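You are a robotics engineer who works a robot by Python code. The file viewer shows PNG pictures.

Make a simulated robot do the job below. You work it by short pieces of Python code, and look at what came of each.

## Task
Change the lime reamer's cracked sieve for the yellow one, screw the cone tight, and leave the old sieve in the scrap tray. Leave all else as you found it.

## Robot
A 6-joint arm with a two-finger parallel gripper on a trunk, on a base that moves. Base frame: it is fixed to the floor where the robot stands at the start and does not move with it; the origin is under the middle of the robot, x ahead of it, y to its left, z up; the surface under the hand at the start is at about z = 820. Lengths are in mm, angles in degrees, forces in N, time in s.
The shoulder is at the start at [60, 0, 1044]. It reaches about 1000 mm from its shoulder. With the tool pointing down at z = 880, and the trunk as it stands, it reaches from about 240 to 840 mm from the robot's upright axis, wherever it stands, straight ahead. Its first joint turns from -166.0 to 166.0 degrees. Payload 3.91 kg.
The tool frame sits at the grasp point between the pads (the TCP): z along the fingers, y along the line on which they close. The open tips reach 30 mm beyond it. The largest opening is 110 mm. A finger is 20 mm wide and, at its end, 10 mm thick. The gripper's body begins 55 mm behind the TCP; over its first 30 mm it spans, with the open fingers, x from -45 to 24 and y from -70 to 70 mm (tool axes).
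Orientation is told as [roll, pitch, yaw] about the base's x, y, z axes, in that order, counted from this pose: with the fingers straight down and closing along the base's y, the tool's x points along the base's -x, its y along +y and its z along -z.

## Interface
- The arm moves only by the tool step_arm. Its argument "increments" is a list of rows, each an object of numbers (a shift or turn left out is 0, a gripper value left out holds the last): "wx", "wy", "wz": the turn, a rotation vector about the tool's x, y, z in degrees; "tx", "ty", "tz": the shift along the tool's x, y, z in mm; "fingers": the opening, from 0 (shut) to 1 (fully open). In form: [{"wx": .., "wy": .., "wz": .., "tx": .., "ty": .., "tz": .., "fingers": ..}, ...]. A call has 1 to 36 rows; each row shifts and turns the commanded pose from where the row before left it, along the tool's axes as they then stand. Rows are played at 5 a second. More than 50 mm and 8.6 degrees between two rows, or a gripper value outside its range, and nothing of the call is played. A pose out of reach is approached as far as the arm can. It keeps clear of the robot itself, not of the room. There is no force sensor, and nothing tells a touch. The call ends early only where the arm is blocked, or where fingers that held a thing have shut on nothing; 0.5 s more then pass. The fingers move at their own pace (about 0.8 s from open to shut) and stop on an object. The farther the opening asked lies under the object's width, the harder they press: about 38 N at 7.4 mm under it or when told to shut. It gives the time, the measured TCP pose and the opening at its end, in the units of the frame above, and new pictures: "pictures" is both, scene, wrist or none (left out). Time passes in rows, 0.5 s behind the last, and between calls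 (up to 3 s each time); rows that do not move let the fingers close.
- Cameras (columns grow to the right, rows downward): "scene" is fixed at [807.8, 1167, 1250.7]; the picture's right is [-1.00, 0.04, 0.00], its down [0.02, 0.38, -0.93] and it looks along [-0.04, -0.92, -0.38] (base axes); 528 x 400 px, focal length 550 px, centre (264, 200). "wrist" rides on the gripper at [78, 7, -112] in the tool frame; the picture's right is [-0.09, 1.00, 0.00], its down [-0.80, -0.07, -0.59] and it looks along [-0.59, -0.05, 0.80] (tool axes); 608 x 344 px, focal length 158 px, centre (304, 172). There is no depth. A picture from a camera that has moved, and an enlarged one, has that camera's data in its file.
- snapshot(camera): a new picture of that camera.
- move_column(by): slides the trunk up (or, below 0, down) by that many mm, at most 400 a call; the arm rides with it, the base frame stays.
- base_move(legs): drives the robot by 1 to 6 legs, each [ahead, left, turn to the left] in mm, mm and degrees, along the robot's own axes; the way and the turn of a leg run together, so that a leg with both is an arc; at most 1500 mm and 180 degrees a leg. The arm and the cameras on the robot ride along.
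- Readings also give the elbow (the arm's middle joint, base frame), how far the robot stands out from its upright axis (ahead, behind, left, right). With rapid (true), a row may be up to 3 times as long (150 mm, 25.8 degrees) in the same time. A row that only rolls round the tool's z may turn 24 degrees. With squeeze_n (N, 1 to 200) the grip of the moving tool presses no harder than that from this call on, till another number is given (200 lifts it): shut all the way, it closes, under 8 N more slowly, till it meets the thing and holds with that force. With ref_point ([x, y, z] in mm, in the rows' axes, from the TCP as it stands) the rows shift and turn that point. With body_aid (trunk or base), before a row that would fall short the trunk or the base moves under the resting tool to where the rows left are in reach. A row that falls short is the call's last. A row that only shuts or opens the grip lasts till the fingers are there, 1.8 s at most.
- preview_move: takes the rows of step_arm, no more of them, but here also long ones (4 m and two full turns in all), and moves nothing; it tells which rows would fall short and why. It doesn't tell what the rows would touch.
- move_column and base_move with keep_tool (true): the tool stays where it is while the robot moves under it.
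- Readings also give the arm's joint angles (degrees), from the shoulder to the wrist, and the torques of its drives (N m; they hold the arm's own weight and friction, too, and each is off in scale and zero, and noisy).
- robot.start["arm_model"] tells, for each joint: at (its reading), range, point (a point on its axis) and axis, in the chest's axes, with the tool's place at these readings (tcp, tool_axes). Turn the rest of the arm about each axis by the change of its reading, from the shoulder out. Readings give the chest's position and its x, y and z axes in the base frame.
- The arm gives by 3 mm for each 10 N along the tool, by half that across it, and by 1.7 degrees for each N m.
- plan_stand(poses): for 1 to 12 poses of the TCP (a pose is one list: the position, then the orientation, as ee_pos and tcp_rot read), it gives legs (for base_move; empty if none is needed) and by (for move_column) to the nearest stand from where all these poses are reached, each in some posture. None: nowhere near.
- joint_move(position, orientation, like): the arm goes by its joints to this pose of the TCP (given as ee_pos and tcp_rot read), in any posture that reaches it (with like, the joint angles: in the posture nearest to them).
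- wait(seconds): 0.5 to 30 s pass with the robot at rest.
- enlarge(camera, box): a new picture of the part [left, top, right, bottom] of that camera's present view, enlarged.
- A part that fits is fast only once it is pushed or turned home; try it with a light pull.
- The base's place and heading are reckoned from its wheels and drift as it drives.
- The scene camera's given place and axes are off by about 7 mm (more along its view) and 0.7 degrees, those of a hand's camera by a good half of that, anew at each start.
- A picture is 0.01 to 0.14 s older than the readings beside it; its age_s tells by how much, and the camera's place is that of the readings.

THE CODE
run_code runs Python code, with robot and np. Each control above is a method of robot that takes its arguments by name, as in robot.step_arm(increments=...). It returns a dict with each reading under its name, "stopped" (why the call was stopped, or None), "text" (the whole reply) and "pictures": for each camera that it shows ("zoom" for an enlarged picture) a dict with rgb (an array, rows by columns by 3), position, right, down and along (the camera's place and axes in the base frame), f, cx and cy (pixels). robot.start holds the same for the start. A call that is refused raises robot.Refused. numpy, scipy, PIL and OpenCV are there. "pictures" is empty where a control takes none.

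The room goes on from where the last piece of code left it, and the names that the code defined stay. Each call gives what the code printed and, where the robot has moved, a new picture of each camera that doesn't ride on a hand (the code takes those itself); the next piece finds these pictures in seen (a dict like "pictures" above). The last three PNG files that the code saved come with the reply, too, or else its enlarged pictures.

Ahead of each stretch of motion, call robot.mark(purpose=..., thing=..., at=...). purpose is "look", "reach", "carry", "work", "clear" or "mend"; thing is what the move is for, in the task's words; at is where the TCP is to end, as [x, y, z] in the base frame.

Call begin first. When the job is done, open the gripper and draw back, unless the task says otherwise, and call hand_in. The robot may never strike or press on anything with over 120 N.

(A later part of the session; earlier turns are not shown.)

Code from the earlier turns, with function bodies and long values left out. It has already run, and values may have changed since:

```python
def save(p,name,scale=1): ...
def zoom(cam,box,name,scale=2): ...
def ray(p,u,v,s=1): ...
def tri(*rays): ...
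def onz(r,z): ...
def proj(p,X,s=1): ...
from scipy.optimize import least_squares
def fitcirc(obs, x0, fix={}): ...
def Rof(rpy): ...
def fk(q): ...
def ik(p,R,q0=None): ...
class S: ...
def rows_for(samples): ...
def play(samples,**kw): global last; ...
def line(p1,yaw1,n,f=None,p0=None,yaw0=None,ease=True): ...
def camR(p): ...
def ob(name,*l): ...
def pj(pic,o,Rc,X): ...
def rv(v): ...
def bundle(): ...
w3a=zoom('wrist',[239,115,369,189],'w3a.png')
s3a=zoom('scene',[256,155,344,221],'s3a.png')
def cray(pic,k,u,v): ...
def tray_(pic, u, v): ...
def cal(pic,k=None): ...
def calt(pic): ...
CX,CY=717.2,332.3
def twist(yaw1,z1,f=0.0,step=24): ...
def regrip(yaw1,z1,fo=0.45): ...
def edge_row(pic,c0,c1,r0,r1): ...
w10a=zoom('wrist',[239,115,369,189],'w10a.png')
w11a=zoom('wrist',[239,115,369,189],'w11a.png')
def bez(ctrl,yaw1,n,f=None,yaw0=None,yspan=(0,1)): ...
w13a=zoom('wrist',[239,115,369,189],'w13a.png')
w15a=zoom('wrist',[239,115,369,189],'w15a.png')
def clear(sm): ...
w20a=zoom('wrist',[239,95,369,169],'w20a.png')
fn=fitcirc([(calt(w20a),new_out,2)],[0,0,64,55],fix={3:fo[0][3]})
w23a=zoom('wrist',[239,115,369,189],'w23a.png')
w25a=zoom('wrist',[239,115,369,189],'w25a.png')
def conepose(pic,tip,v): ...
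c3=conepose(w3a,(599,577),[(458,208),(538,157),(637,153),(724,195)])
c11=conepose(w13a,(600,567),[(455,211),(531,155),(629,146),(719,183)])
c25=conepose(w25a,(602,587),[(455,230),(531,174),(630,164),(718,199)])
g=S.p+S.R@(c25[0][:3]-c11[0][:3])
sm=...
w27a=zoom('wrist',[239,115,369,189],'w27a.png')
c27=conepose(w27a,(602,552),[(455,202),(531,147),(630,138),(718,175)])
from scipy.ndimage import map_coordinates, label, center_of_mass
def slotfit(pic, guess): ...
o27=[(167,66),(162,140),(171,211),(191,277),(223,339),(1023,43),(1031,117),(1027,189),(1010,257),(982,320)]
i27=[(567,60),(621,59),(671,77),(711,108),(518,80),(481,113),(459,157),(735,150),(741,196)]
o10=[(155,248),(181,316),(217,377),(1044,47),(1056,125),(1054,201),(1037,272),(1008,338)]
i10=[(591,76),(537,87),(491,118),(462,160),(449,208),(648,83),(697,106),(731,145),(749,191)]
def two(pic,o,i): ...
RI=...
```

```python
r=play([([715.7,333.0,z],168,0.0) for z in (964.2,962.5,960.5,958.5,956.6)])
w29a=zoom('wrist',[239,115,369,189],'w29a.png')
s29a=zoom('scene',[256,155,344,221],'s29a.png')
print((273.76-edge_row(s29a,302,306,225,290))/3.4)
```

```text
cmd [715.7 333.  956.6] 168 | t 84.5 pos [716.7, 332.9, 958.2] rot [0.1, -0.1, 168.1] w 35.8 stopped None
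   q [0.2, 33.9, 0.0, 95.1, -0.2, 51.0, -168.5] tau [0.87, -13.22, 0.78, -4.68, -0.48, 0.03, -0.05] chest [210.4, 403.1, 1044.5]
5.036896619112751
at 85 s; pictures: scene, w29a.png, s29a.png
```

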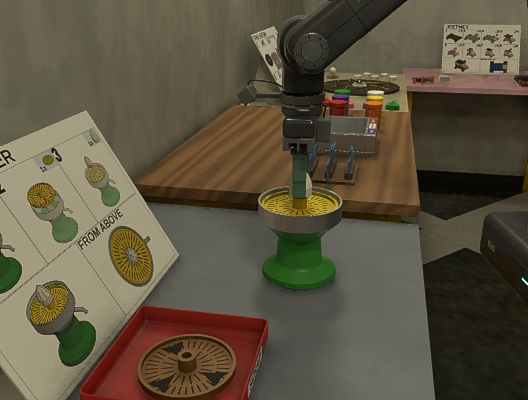

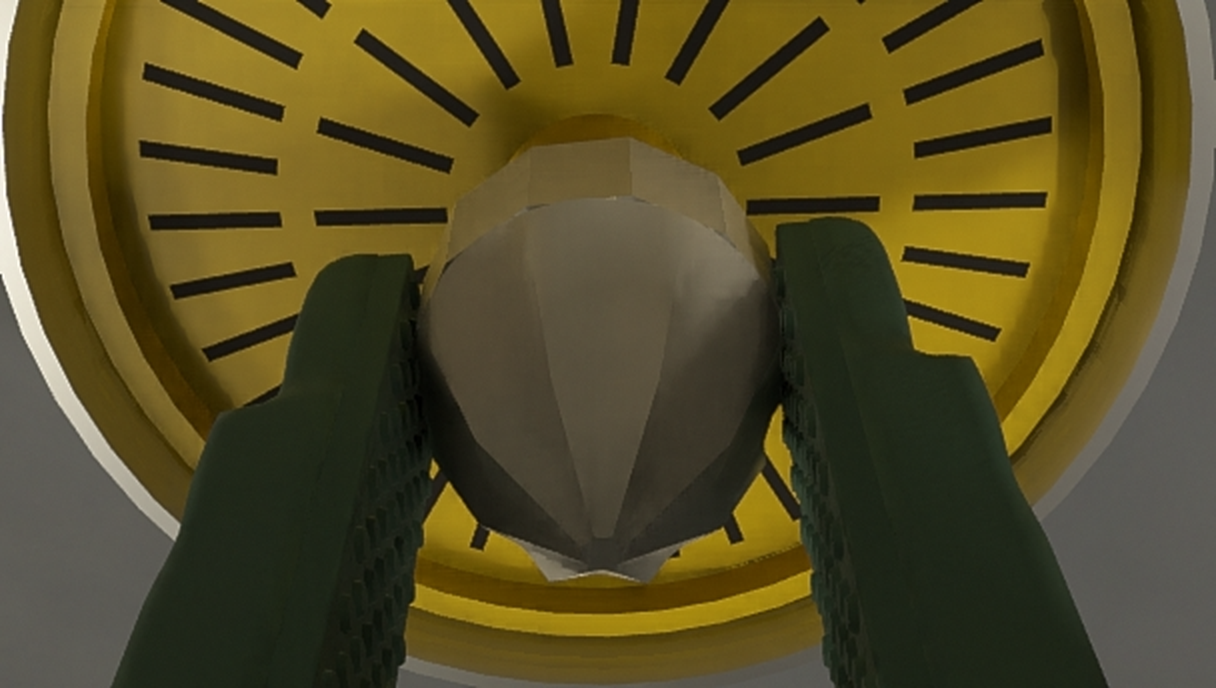

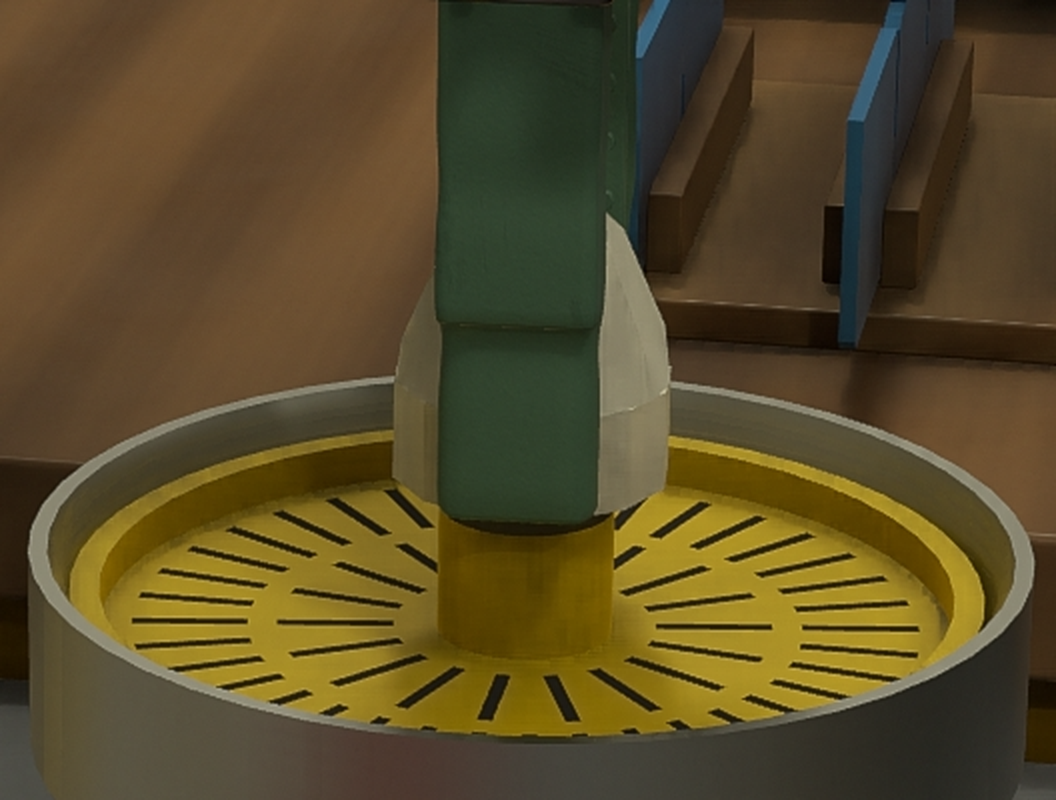

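```python
CX,CY=716.4,332.7
robot.mark(purpose='work',thing='cone (screw it tight)',at=[CX,CY,951])
sm=[(p-Rof([0,0,y])@np.array([0.5,0,0]),y,f) for p,y,f in line([CX,CY,955.5],-162,15,f=0.0,p0=[CX,CY,956.6],yaw0=168)]
r=play(sm,rapid=True)
w30a=zoom('wrist',[239,115,369,189],'w30a.png')
s30a=zoom('scene',[256,155,344,221],'s30a.png')
ref=edge_row(s3a,222,240,255,295)
print((ref-edge_row(s30a,222,240,235,295))/3.4)
```

```text
cmd [715.92 332.55 955.5 ] -162.0 | t 87.9 pos [716.9, 332.3, 957.7] rot [0.0, -0.1, -161.6] w 35.8 stopped None
   q [0.2, 34.0, 0.0, 95.2, -0.2, 50.8, 161.3] tau [0.21, -14.38, 0.57, -4.73, -0.6, -0.02, 0.08] chest [210.3, 403.2, 1044.3]
3.5970445507058293
at 88 s; pictures: scene, w30a.png, s30a.png
```

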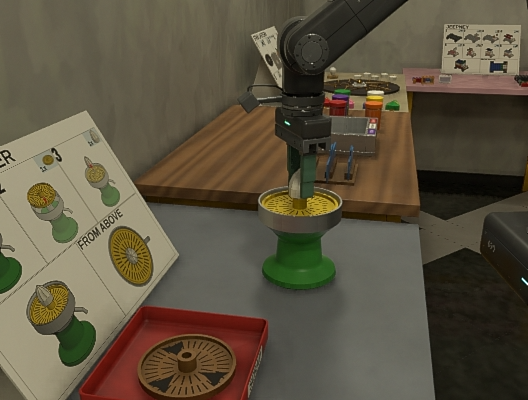

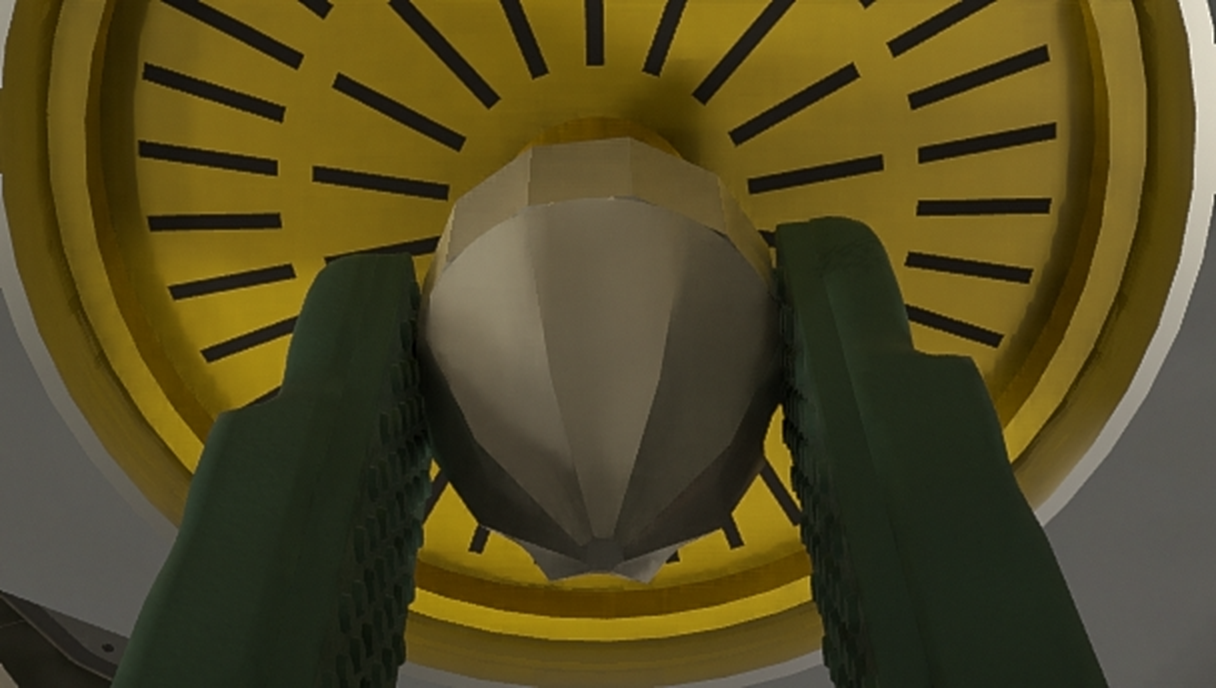

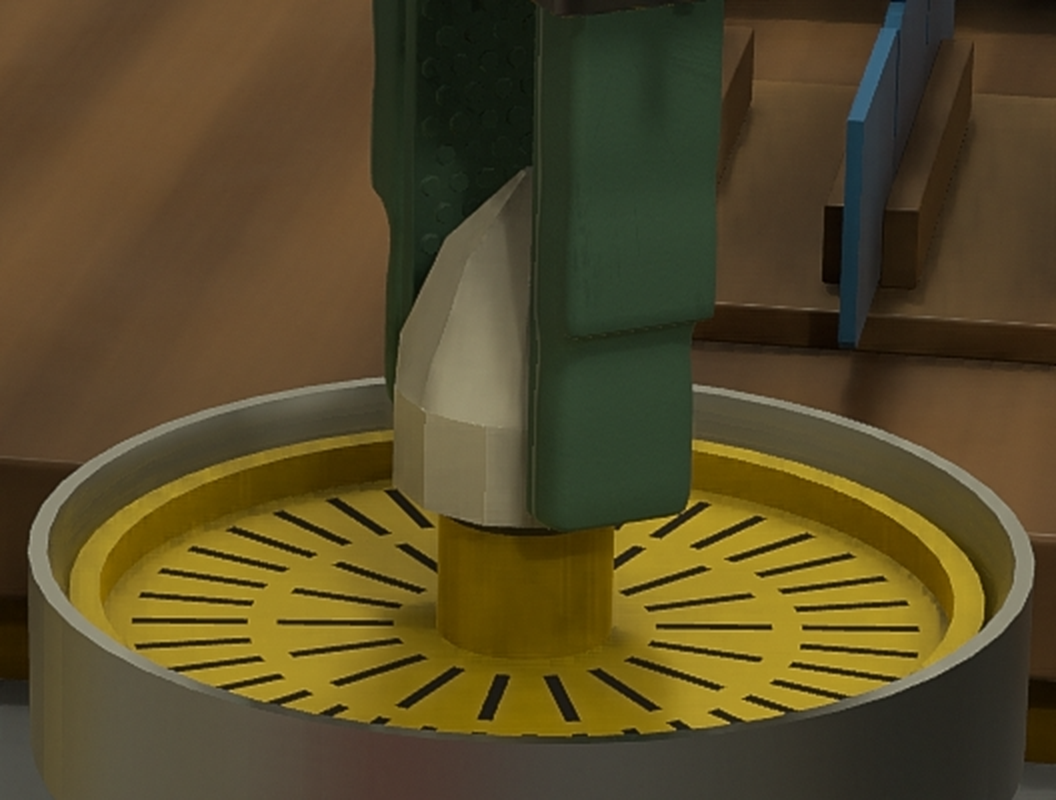

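```python
CX,CY=716.7,332.6
for z in (954.8,953.6):
    r=play(regrip(168,z)+line([CX,CY,z-1.6],-162,15,f=0.0,p0=[CX,CY,z],yaw0=168),rapid=True)
    s31a=zoom('scene',[256,155,344,221],'s31a.png')
    h=(ref-edge_row(s31a,222,240,235,295))/3.4; print(h)
    if r['stopped']: break
w31a=zoom('wrist',[239,115,369,189],'w31a.png')
```

```text
cmd [716.7 332.6 953.2] -162.0 | t 95.7 pos [718.4, 331.8, 951.5] rot [0.1, 0.1, -162.0] w 35.7 stopped None
   q [0.2, 34.5, 0.0, 95.4, -0.1, 50.0, 161.6] tau [-0.21, -15.41, 0.38, -4.76, -0.82, -0.01, 0.04] chest [210.5, 403.1, 1044.4]
2.71976025608395
cmd [716.7 332.6 952. ] -162.0 | t 103.3 pos [716.9, 333.2, 950.6] rot [0.1, 0.0, -161.9] w 36.0 stopped None
   q [0.2, 34.6, 0.0, 95.5, -0.1, 49.8, 161.7] tau [0.16, -16.03, 0.63, -6.17, -0.89, 0.07, -0.05] chest [210.7, 403.1, 1044.3]
1.197188317983994
at 103 s; pictures: scene, s31a.png, w31a.png
```

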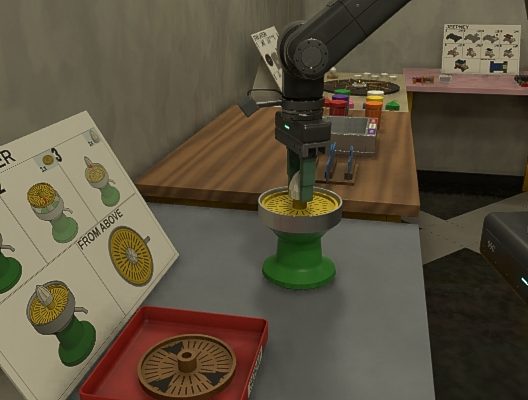

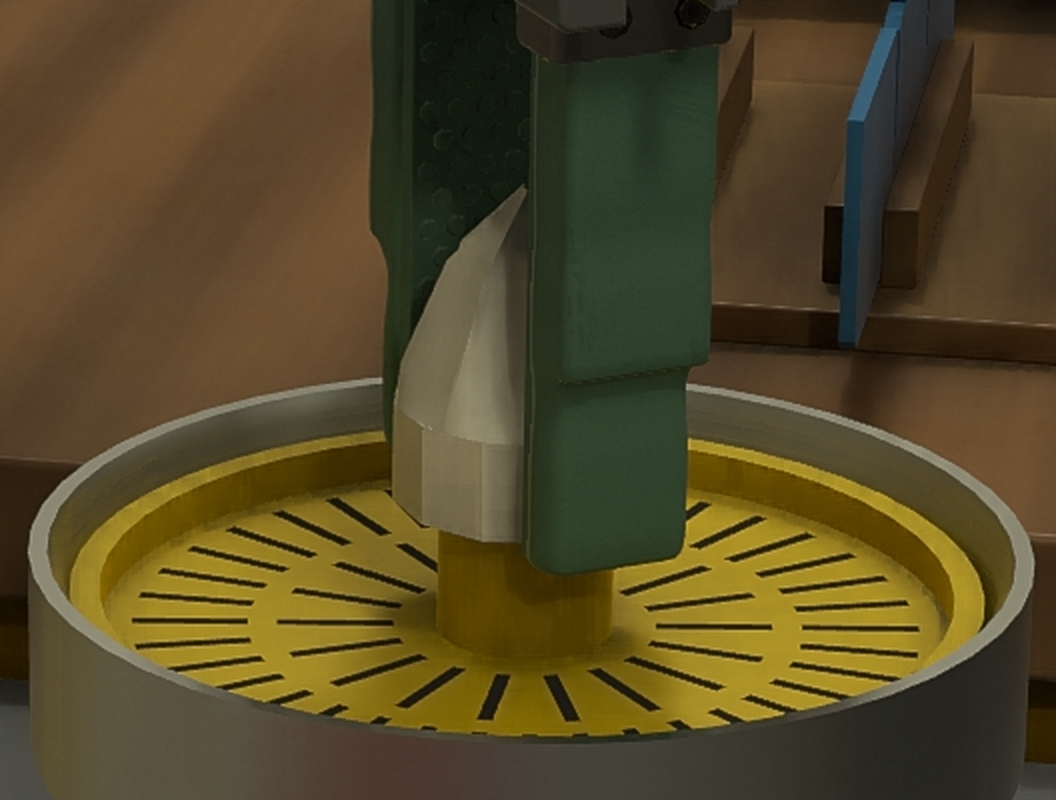

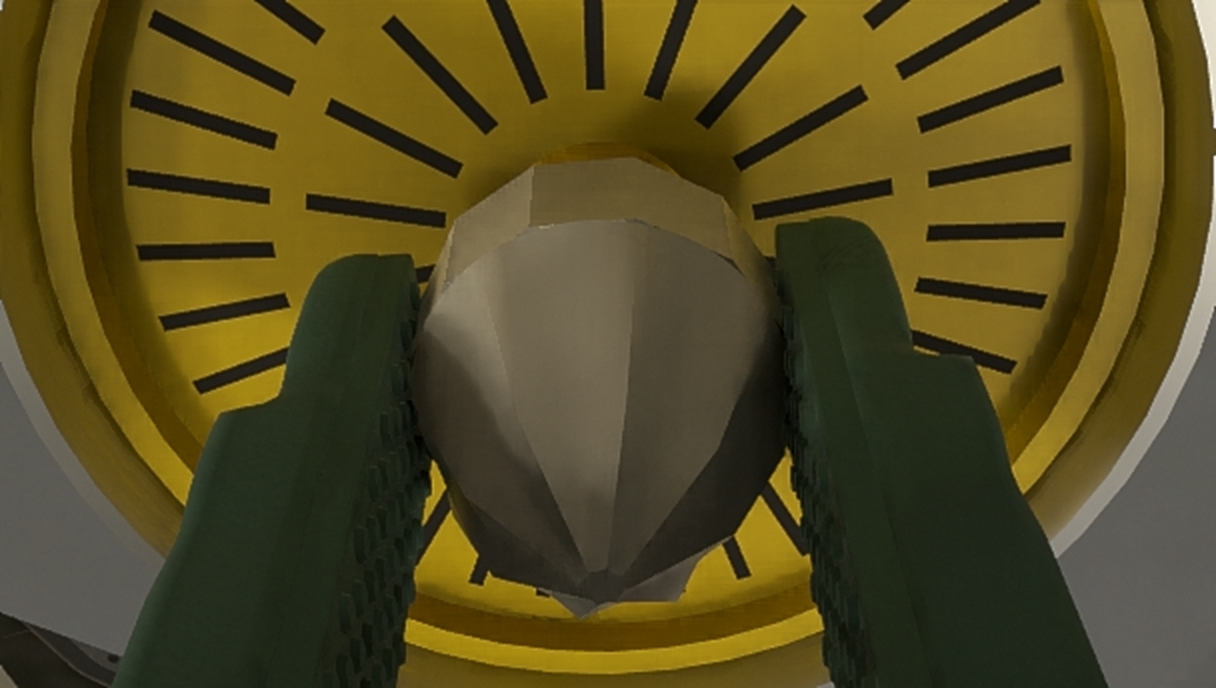

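```python
z=953.0
r=play(regrip(168,z)+line([CX,CY,z-1.6],-162,15,f=0.0,p0=[CX,CY,z],yaw0=168),rapid=True)
s32a=zoom('scene',[256,155,344,221],'s32a.png')
print((ref-edge_row(s32a,222,240,235,295))/3.4)
w32a=zoom('wrist',[239,115,369,189],'w32a.png')
```

```text
cmd [716.7 332.6 951.4] -162.0 | t 110.7 pos [717.0, 333.2, 950.4] rot [0.0, -0.1, -162.0] w 36.0 stopped None
   q [0.2, 34.7, 0.0, 95.4, 0.0, 50.0, 161.5] tau [0.0, -16.43, 0.47, -6.16, -0.77, -0.07, 0.05] chest [210.7, 403.1, 1044.4]
0.5394629130178848
at 111 s; pictures: scene, s32a.png, w32a.png
```

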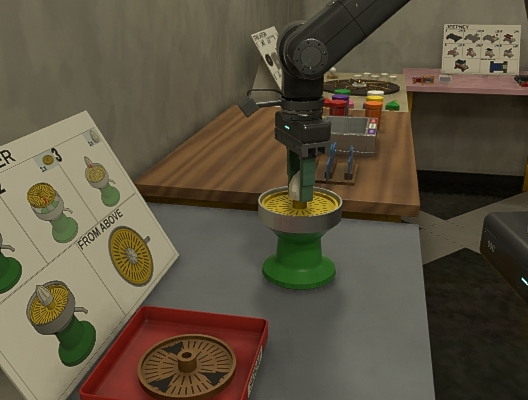

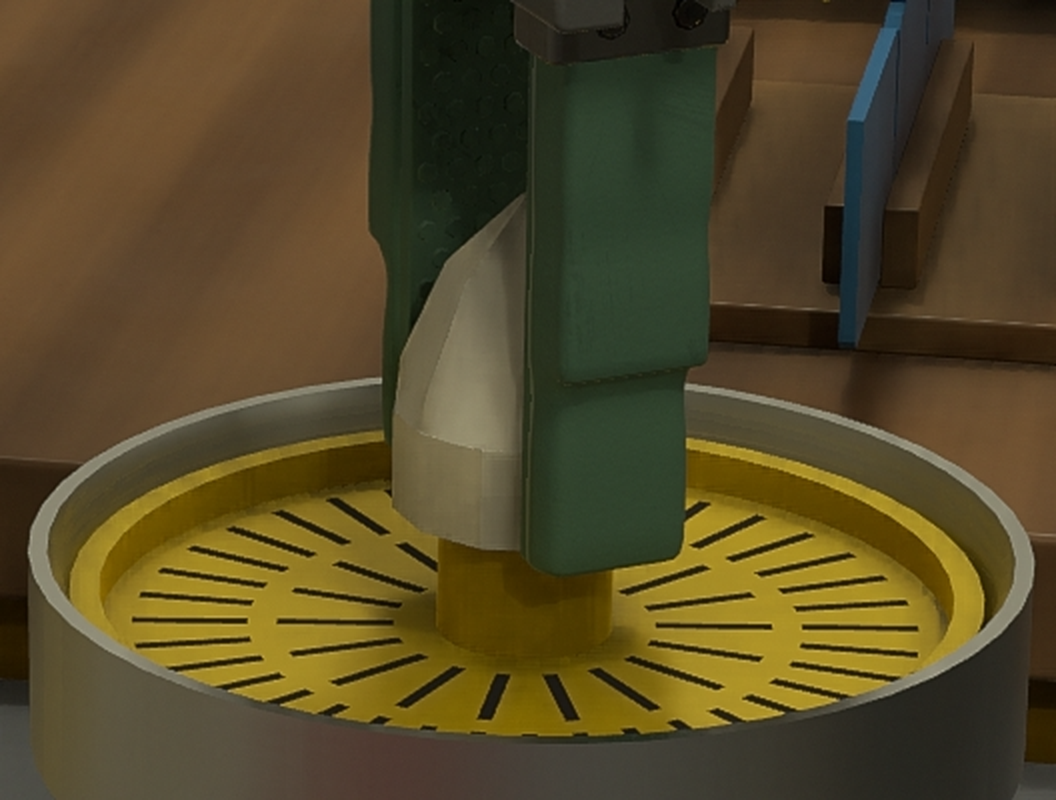

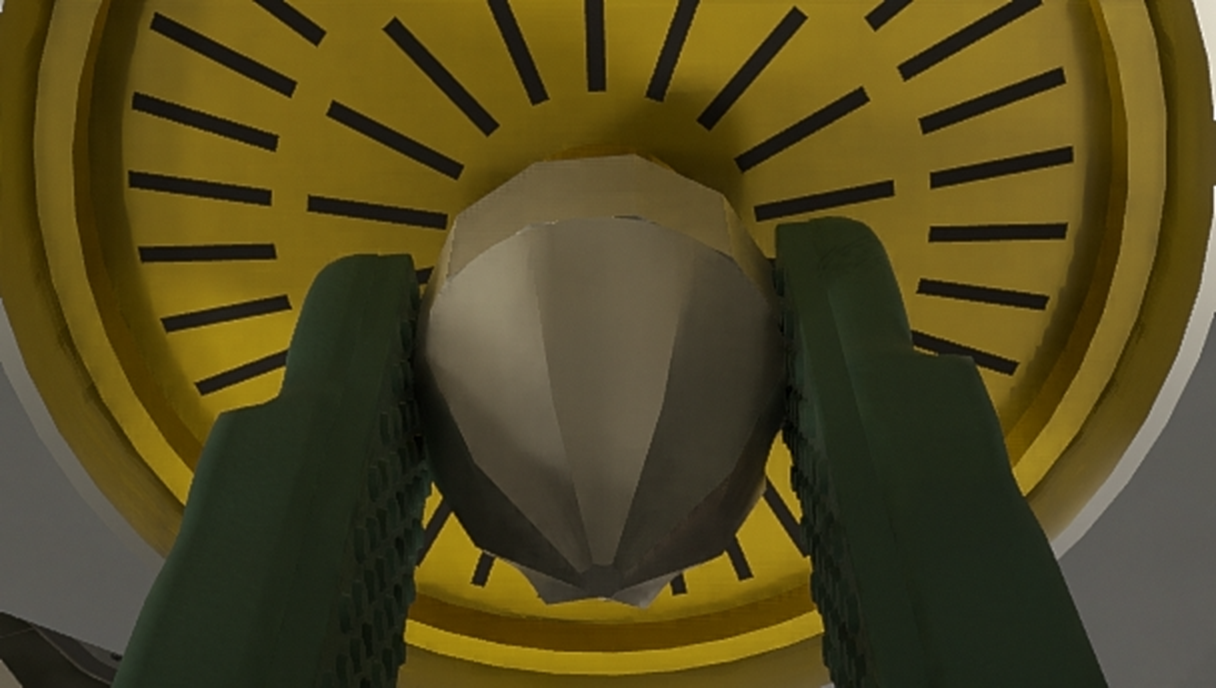

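```python
z=951.8
r=play(regrip(48,z)+line([CX,CY,z-0.8],-57,6,f=0.0,p0=[CX,CY,z],yaw0=48),rapid=True)
for k in range(4):
    if abs(r['joint torques'][6])>0.25 or r['stopped'] or abs(r['tcp_rot'][2]-S.yaw)>1: break
    r=play(line([CX,CY,z-0.9],S.yaw-10,2,f=0.0))
s33a=zoom('scene',[256,155,344,221],'s33a.png')
w33a=zoom('wrist',[239,115,369,189],'w33a.png')
```

```text
cmd [716.7 332.6 951. ] -57.0 | t 115.6 pos [716.8, 333.2, 950.3] rot [0.1, 0.0, -57.1] w 36.0 stopped None
   q [0.3, 34.6, 0.0, 95.5, 0.1, 49.6, 56.5] tau [-0.13, -15.66, 0.5, -5.1, -0.76, -0.07, 0.11] chest [210.5, 403.2, 1044.3]
cmd [716.7 332.6 950.9] -67.0 | t 116.3 pos [716.8, 333.2, 950.2] rot [0.1, 0.0, -66.8] w 36.0 stopped None
   q [0.3, 34.7, 0.0, 95.5, 0.1, 49.6, 66.2] tau [0.55, -14.49, 0.4, -4.68, -0.44, 0.04, 0.07] chest [210.4, 403.2, 1044.4]
cmd [716.7 332.6 950.9] -77.0 | t 117.0 pos [716.8, 333.2, 950.2] rot [0.1, 0.1, -76.5] w 36.0 stopped None
   q [0.3, 34.7, 0.0, 95.5, 0.0, 49.6, 76.0] tau [0.05, -14.81, 0.54, -4.18, -0.56, -0.13, 0.15] chest [210.3, 403.2, 1044.4]
cmd [716.7 332.6 950.9] -87.0 | t 117.8 pos [716.8, 333.2, 950.2] rot [0.1, 0.0, -86.4] w 36.0 stopped None
   q [0.2, 34.7, 0.0, 95.5, 0.0, 49.6, 85.9] tau [-0.19, -14.96, 0.21, -4.54, -0.57, 0.0, 0.37] chest [210.3, 403.2, 1044.4]
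at 118 s; pictures: scene, s33a.png, w33a.png
```

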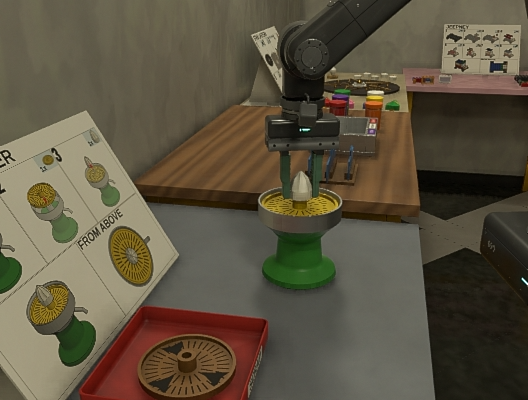

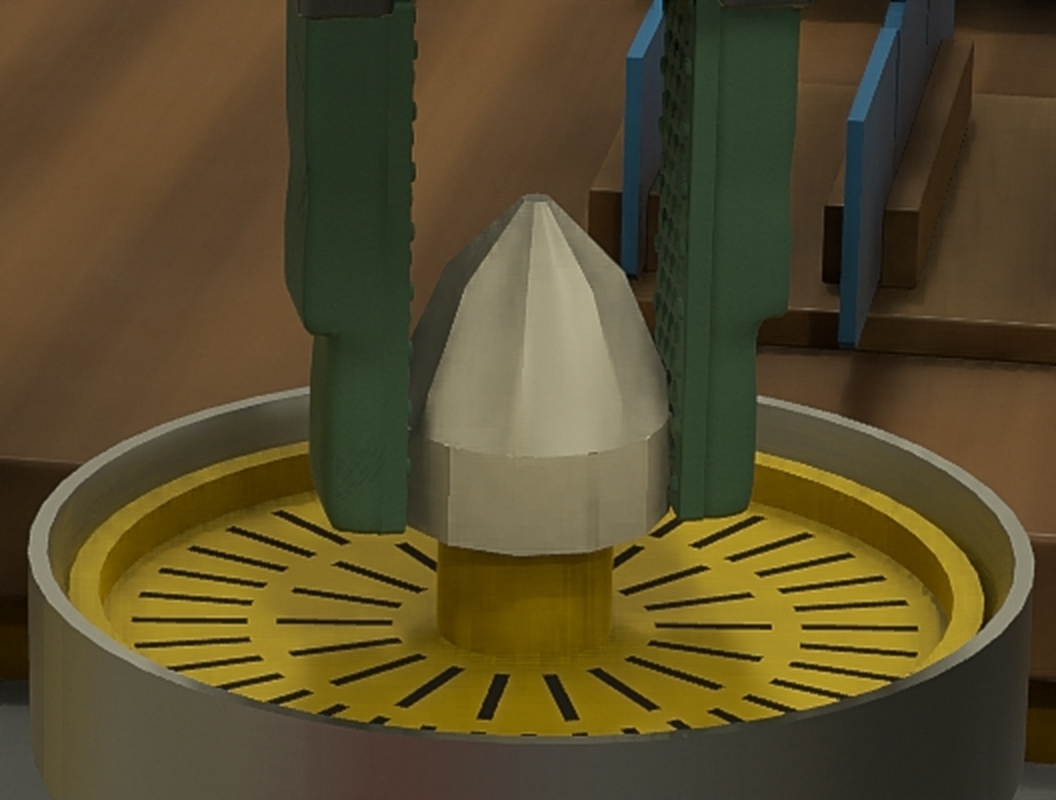

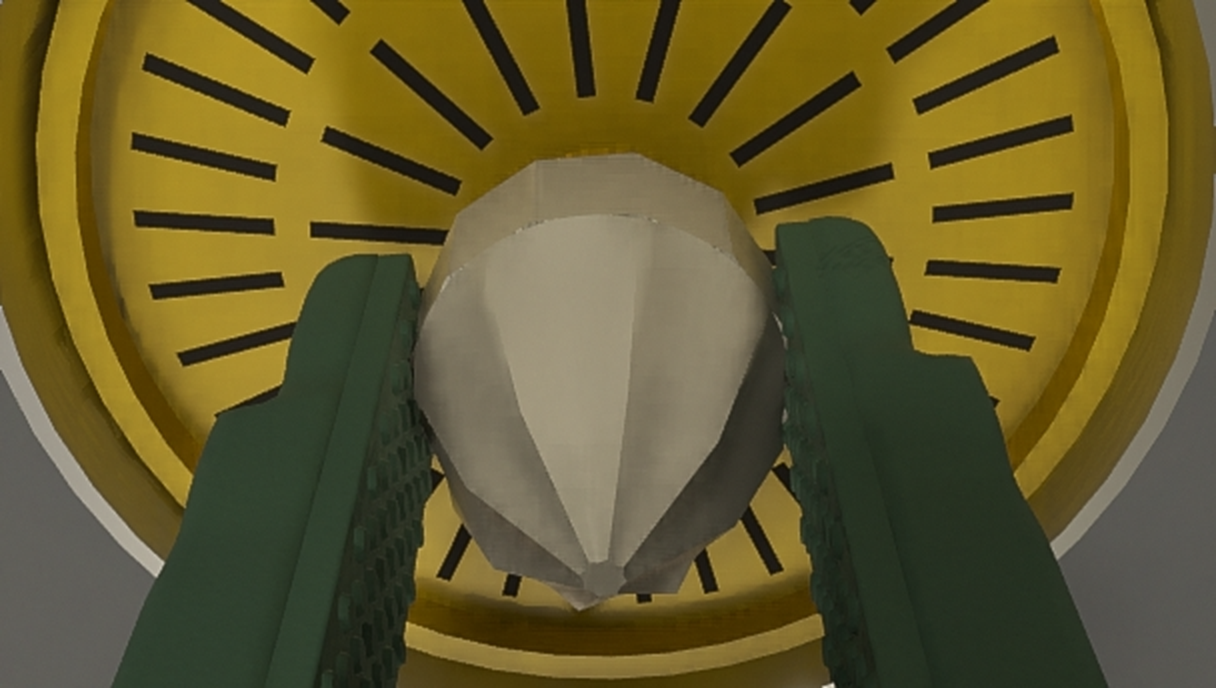

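```python
r=play(line([CX,CY,950.9],S.yaw-8,2,f=0.0))
s34a=zoom('scene',[256,155,344,221],'s34a.png')
w34a=zoom('wrist',[239,115,369,189],'w34a.png')
```

```text
cmd [716.7 332.6 950.9] -95.0 | t 118.5 pos [716.7, 333.2, 950.2] rot [0.3, -0.1, -94.2] w 36.0 stopped None
   q [0.2, 34.7, 0.0, 95.6, -0.1, 49.5, 93.7] tau [0.82, -15.41, 0.5, -4.77, 0.03, -0.34, 0.42] chest [210.4, 403.1, 1044.4]
at 118 s; pictures: scene, s34a.png, w34a.png
```

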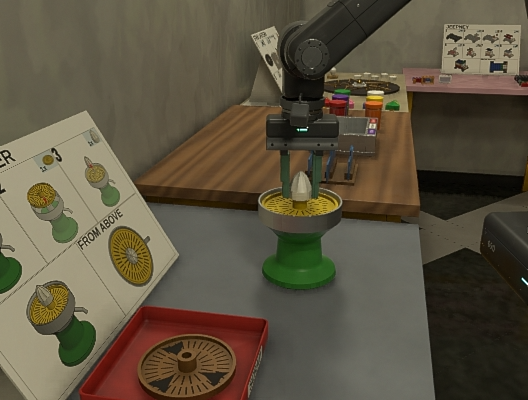

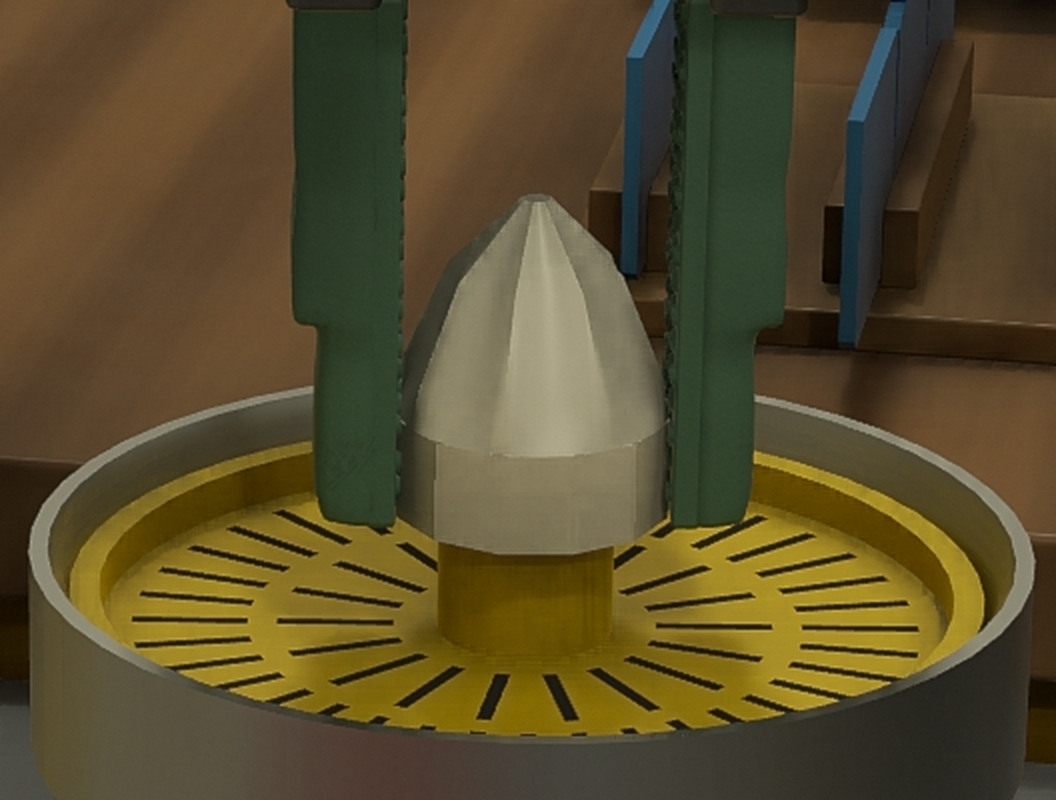

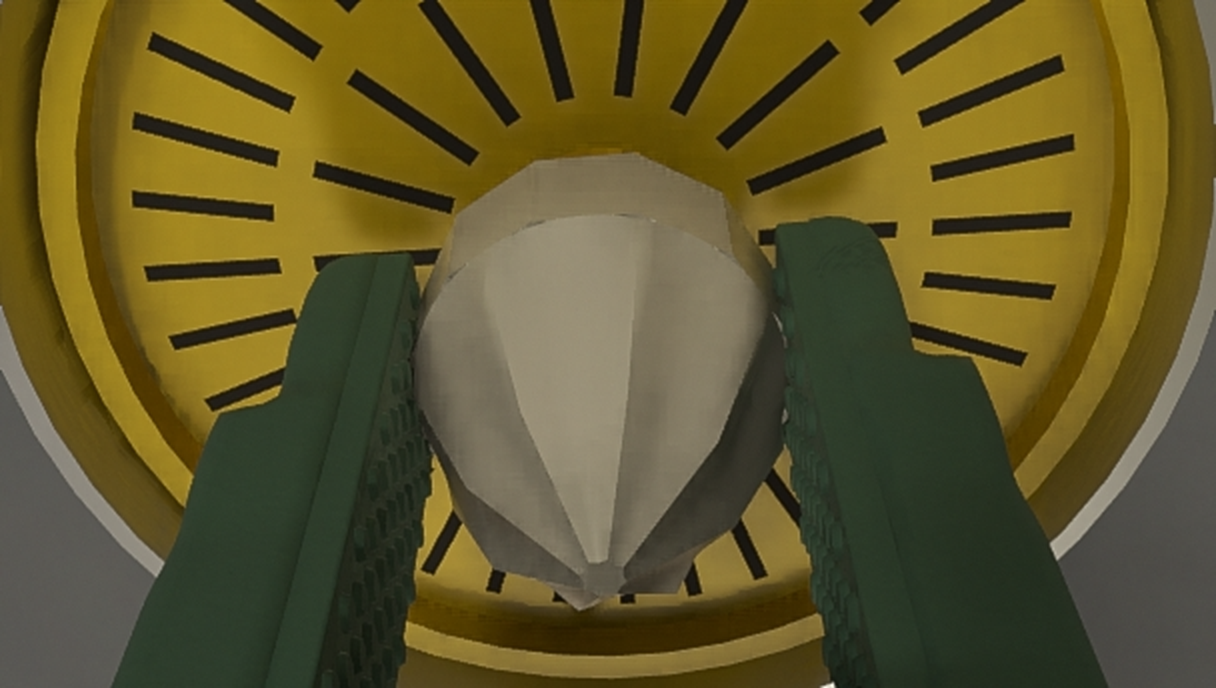

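```python
import cv2
def sieve_change(a,b):
    A=cv2.GaussianBlur(a['rgb'][275:365,60:200,0].astype(np.float32),(3,3),0);B=cv2.GaussianBlur(b['rgb'][275:365,60:200,0].astype(np.float32),(3,3),0)
    return float(np.corrcoef(A.ravel(),B.ravel())[0,1])
for k in range(3):
    r=play(line([CX,CY,950.9],S.yaw-7,2,f=0.0))
    s35a=zoom('scene',[256,155,344,221],'s35a.png'); c=sieve_change(s34a,s35a); print('same',c)
    if r['joint torques'][6]>0.7 or r['stopped'] or abs(r['tcp_rot'][2]-S.yaw)>1.3 or c<0.9 or r['gripper_width']>36.4: break
w35a=zoom('wrist',[239,115,369,189],'w35a.png')
```

```text
cmd [716.7 332.6 950.9] -102.0 | t 119.1 pos [716.6, 333.2, 950.1] rot [0.1, -0.1, -100.6] w 36.0 stopped None
   q [0.2, 34.7, 0.0, 95.5, -0.1, 49.6, 100.3] tau [0.7, -12.7, 0.58, -4.38, -0.12, -0.22, 0.74] chest [210.3, 403.2, 1044.4]
same 0.808796324585907
at 119 s; pictures: scene, s35a.png, w35a.png
```

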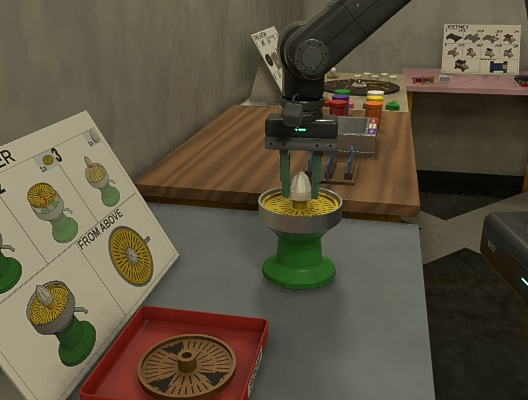

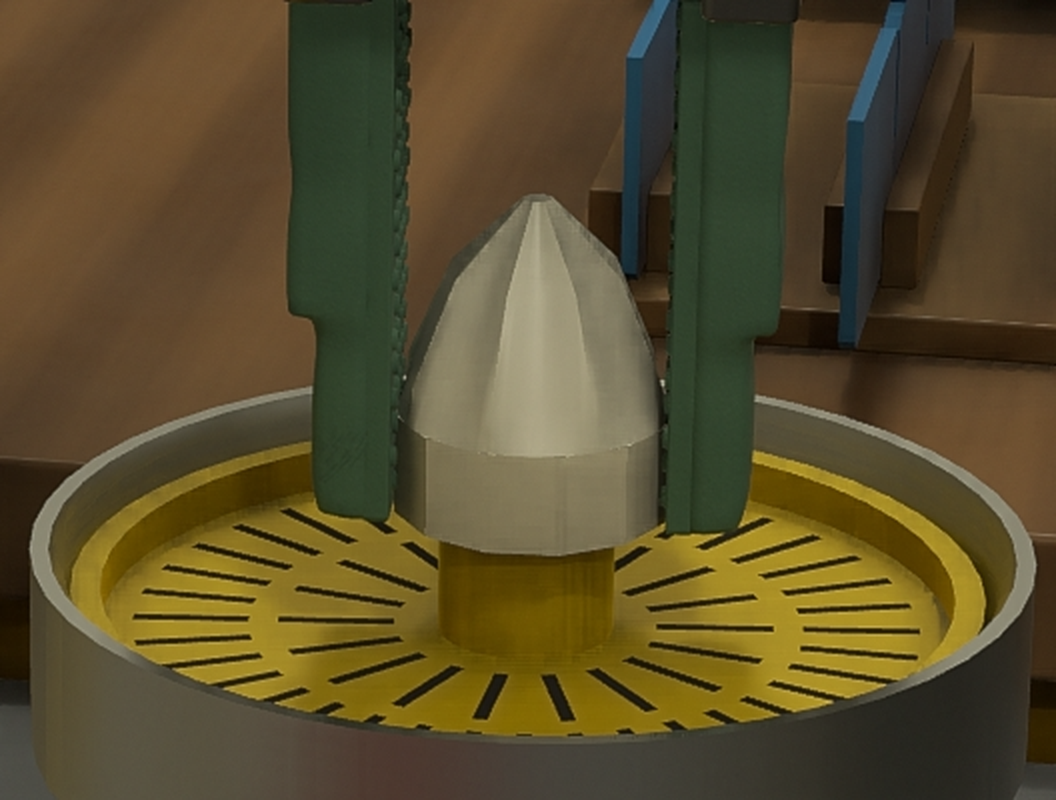

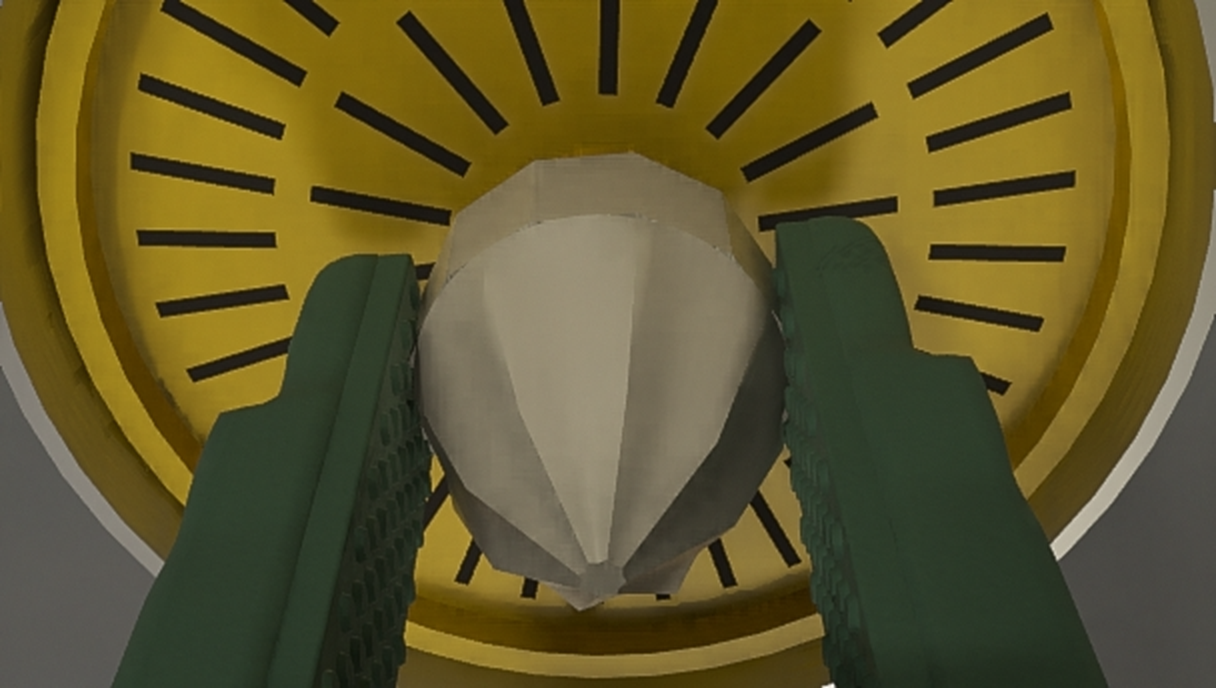

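```python
robot.mark(purpose='work',thing='cone (light pull to check)',at=[CX,CY,953.5])
r=play([([CX,CY,952.2],-101,0.0),([CX,CY,953.5],-101,0.0)])
s36a=zoom('scene',[256,155,344,221],'s36a.png')
print([(ref-edge_row(p,222,240,235,295))/3.4 for p in (s33a,s35a,s36a)])
```

```text
cmd [716.7 332.6 953.5] -101 | t 119.9 pos [716.5, 333.2, 950.1] rot [0.1, -0.1, -100.9] w 36.0 stopped None
   q [0.2, 34.6, 0.0, 95.6, -0.2, 49.6, 100.5] tau [-0.16, -17.38, 0.42, -6.38, -0.75, 0.85, 0.2] chest [210.8, 403.2, 1044.2]
[np.float64(-0.17762863740699686), np.float64(0.17251649742932199), np.float64(0.04134822788801905)]
at 120 s; pictures: scene, s36a.png
```

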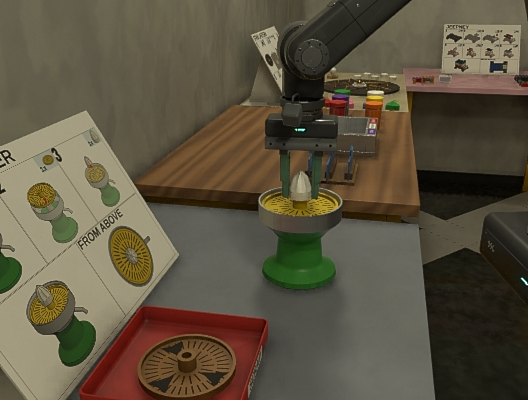

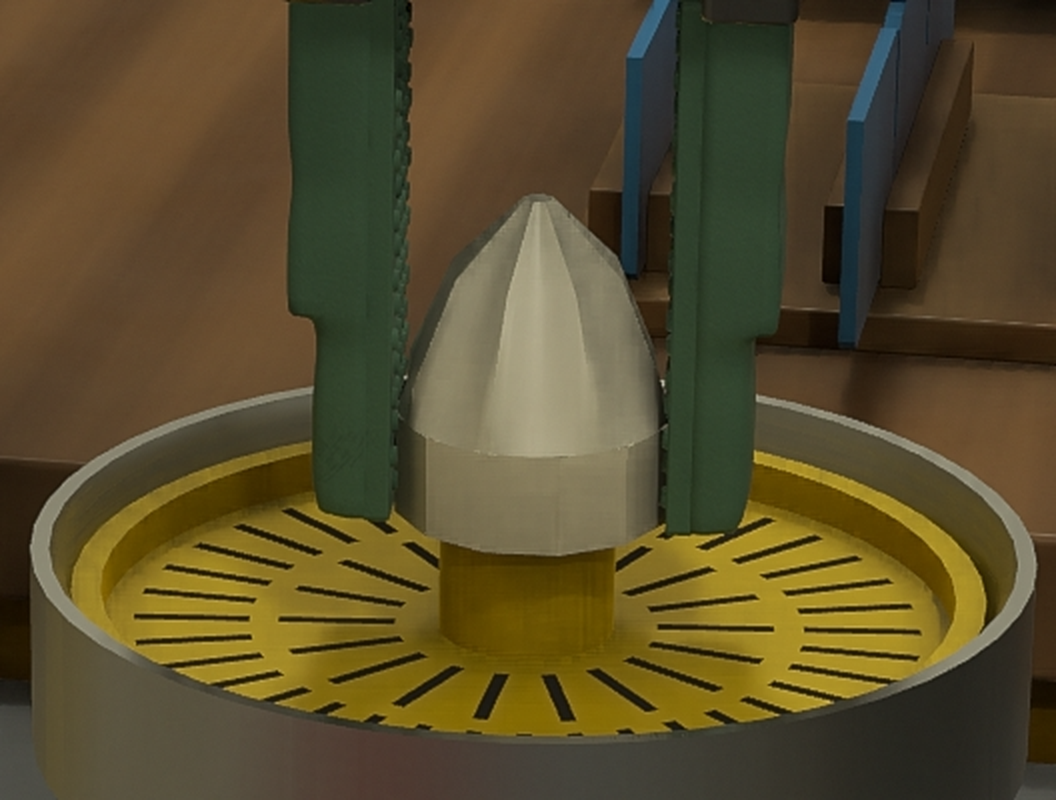

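```python
robot.mark(purpose='clear',thing='cone',at=[680,335,1090])
r=play([([CX,CY,953.5],-101,0.6),([CX,CY,972],-101,0.8),([CX,CY,1005],-101,1.0),([708,333,1042],-101,1.0),([692,334,1074],-101,1.0),([680,335,1090],-101,1.0)],pictures='wrist')
save(r['pictures']['wrist'],'wf.png',2)
sf=zoom('scene',[60,150,390,400],'sf.png')
sfa=zoom('scene',[256,165,344,231],'sfa.png')
```

```text
cmd [ 680.  335. 1090.] -101 | t 122.0 pos [679.5, 337.1, 1088.3] rot [0.1, -0.1, -100.9] w 110.2 stopped None
   q [-0.1, 18.7, 0.0, 92.0, -0.1, 69.2, 100.7] tau [0.12, -12.25, 0.25, -7.48, -0.89, 0.06, 0.04] chest [210.2, 403.1, 1044.3]
at 122 s; pictures: scene, wf.png, sf.png, sfa.png
```

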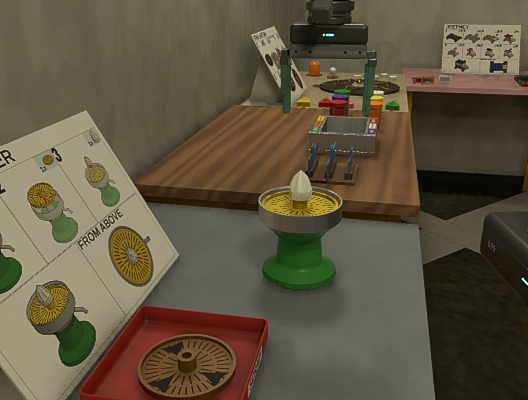

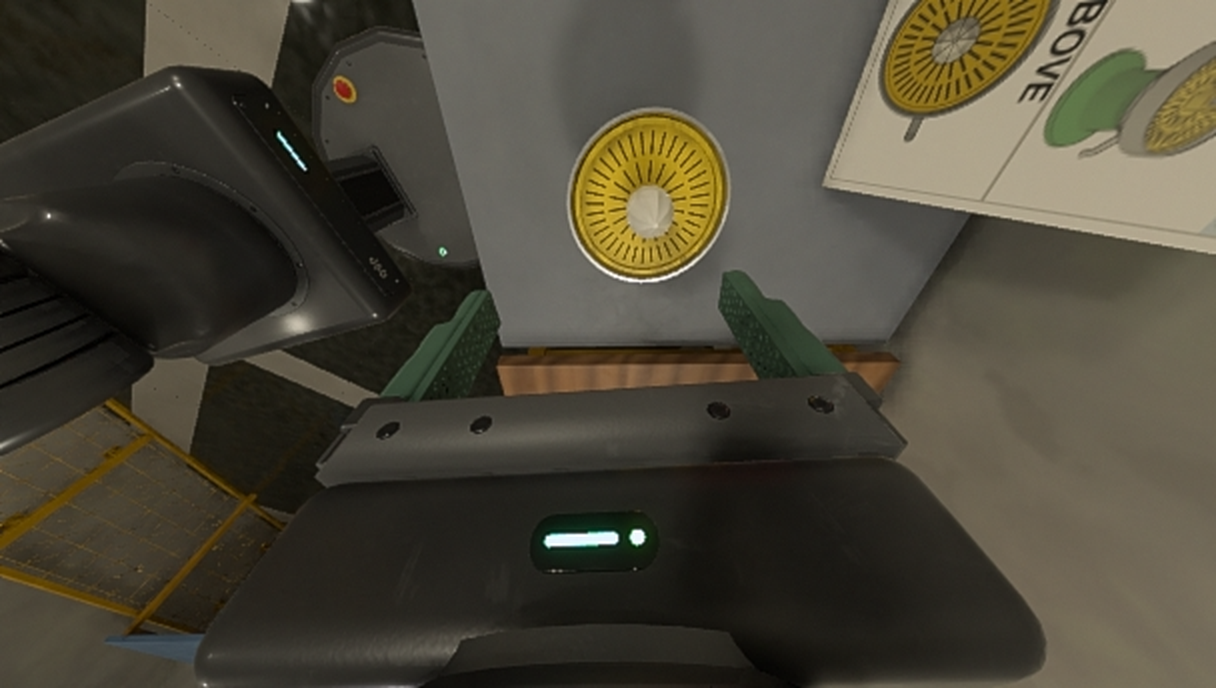

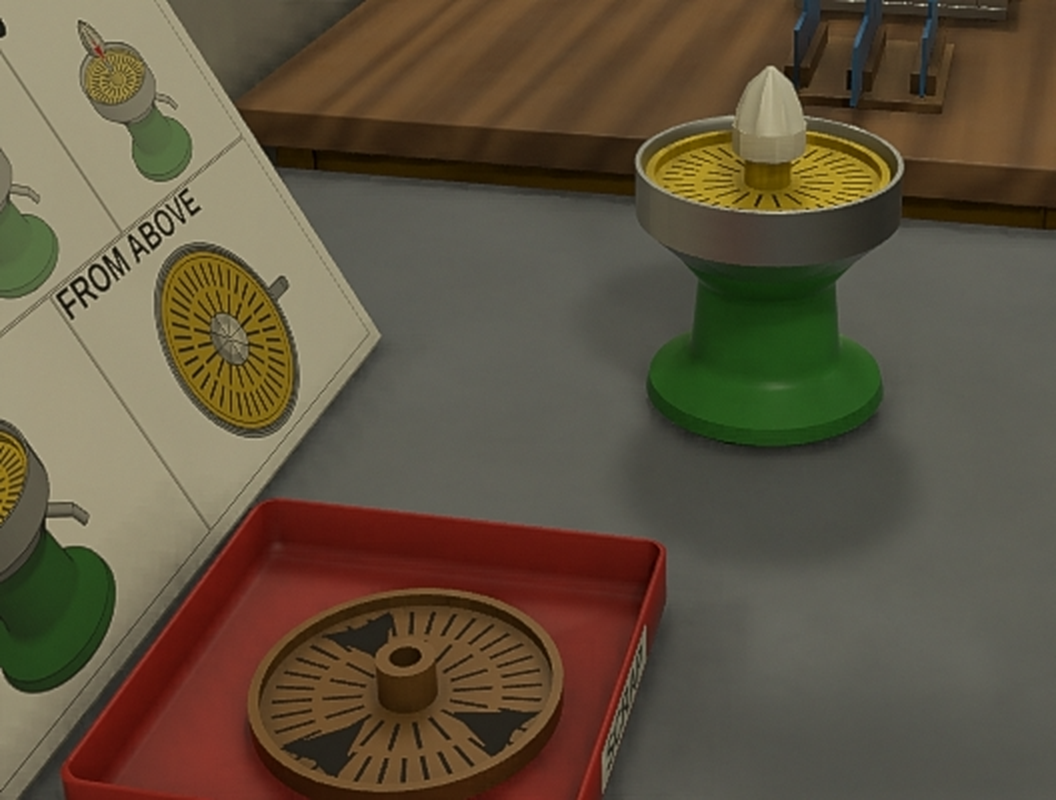

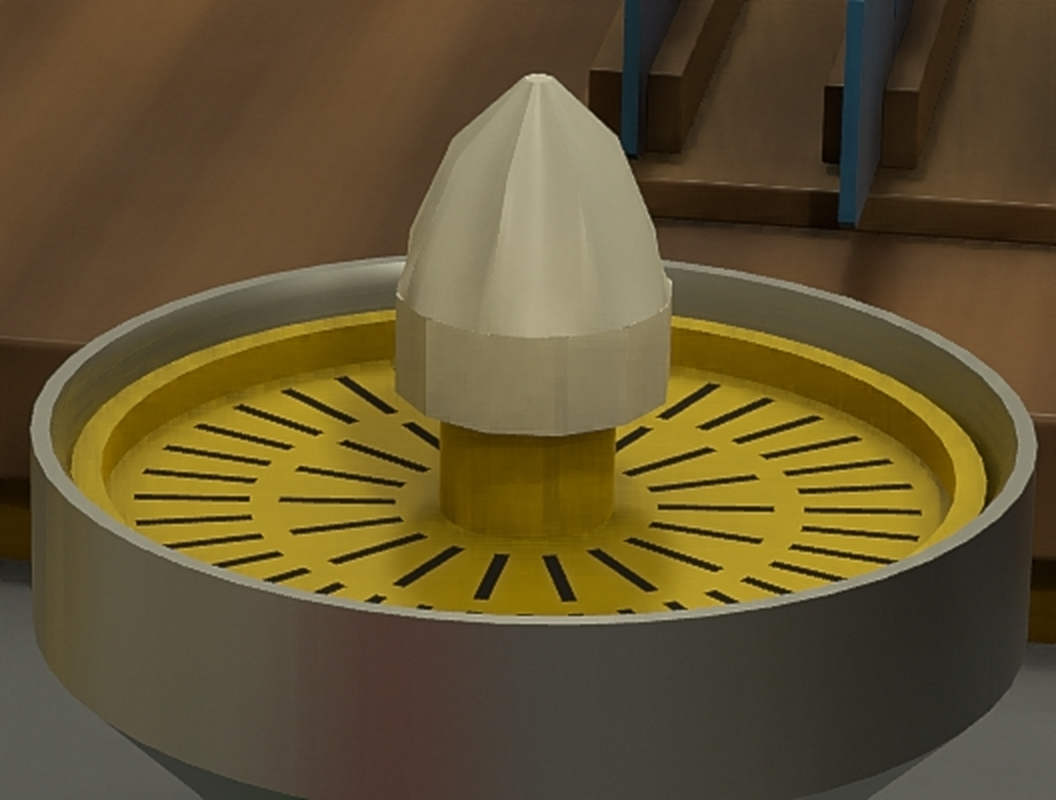

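Request:
hand_in()

```text
Handed in.
```

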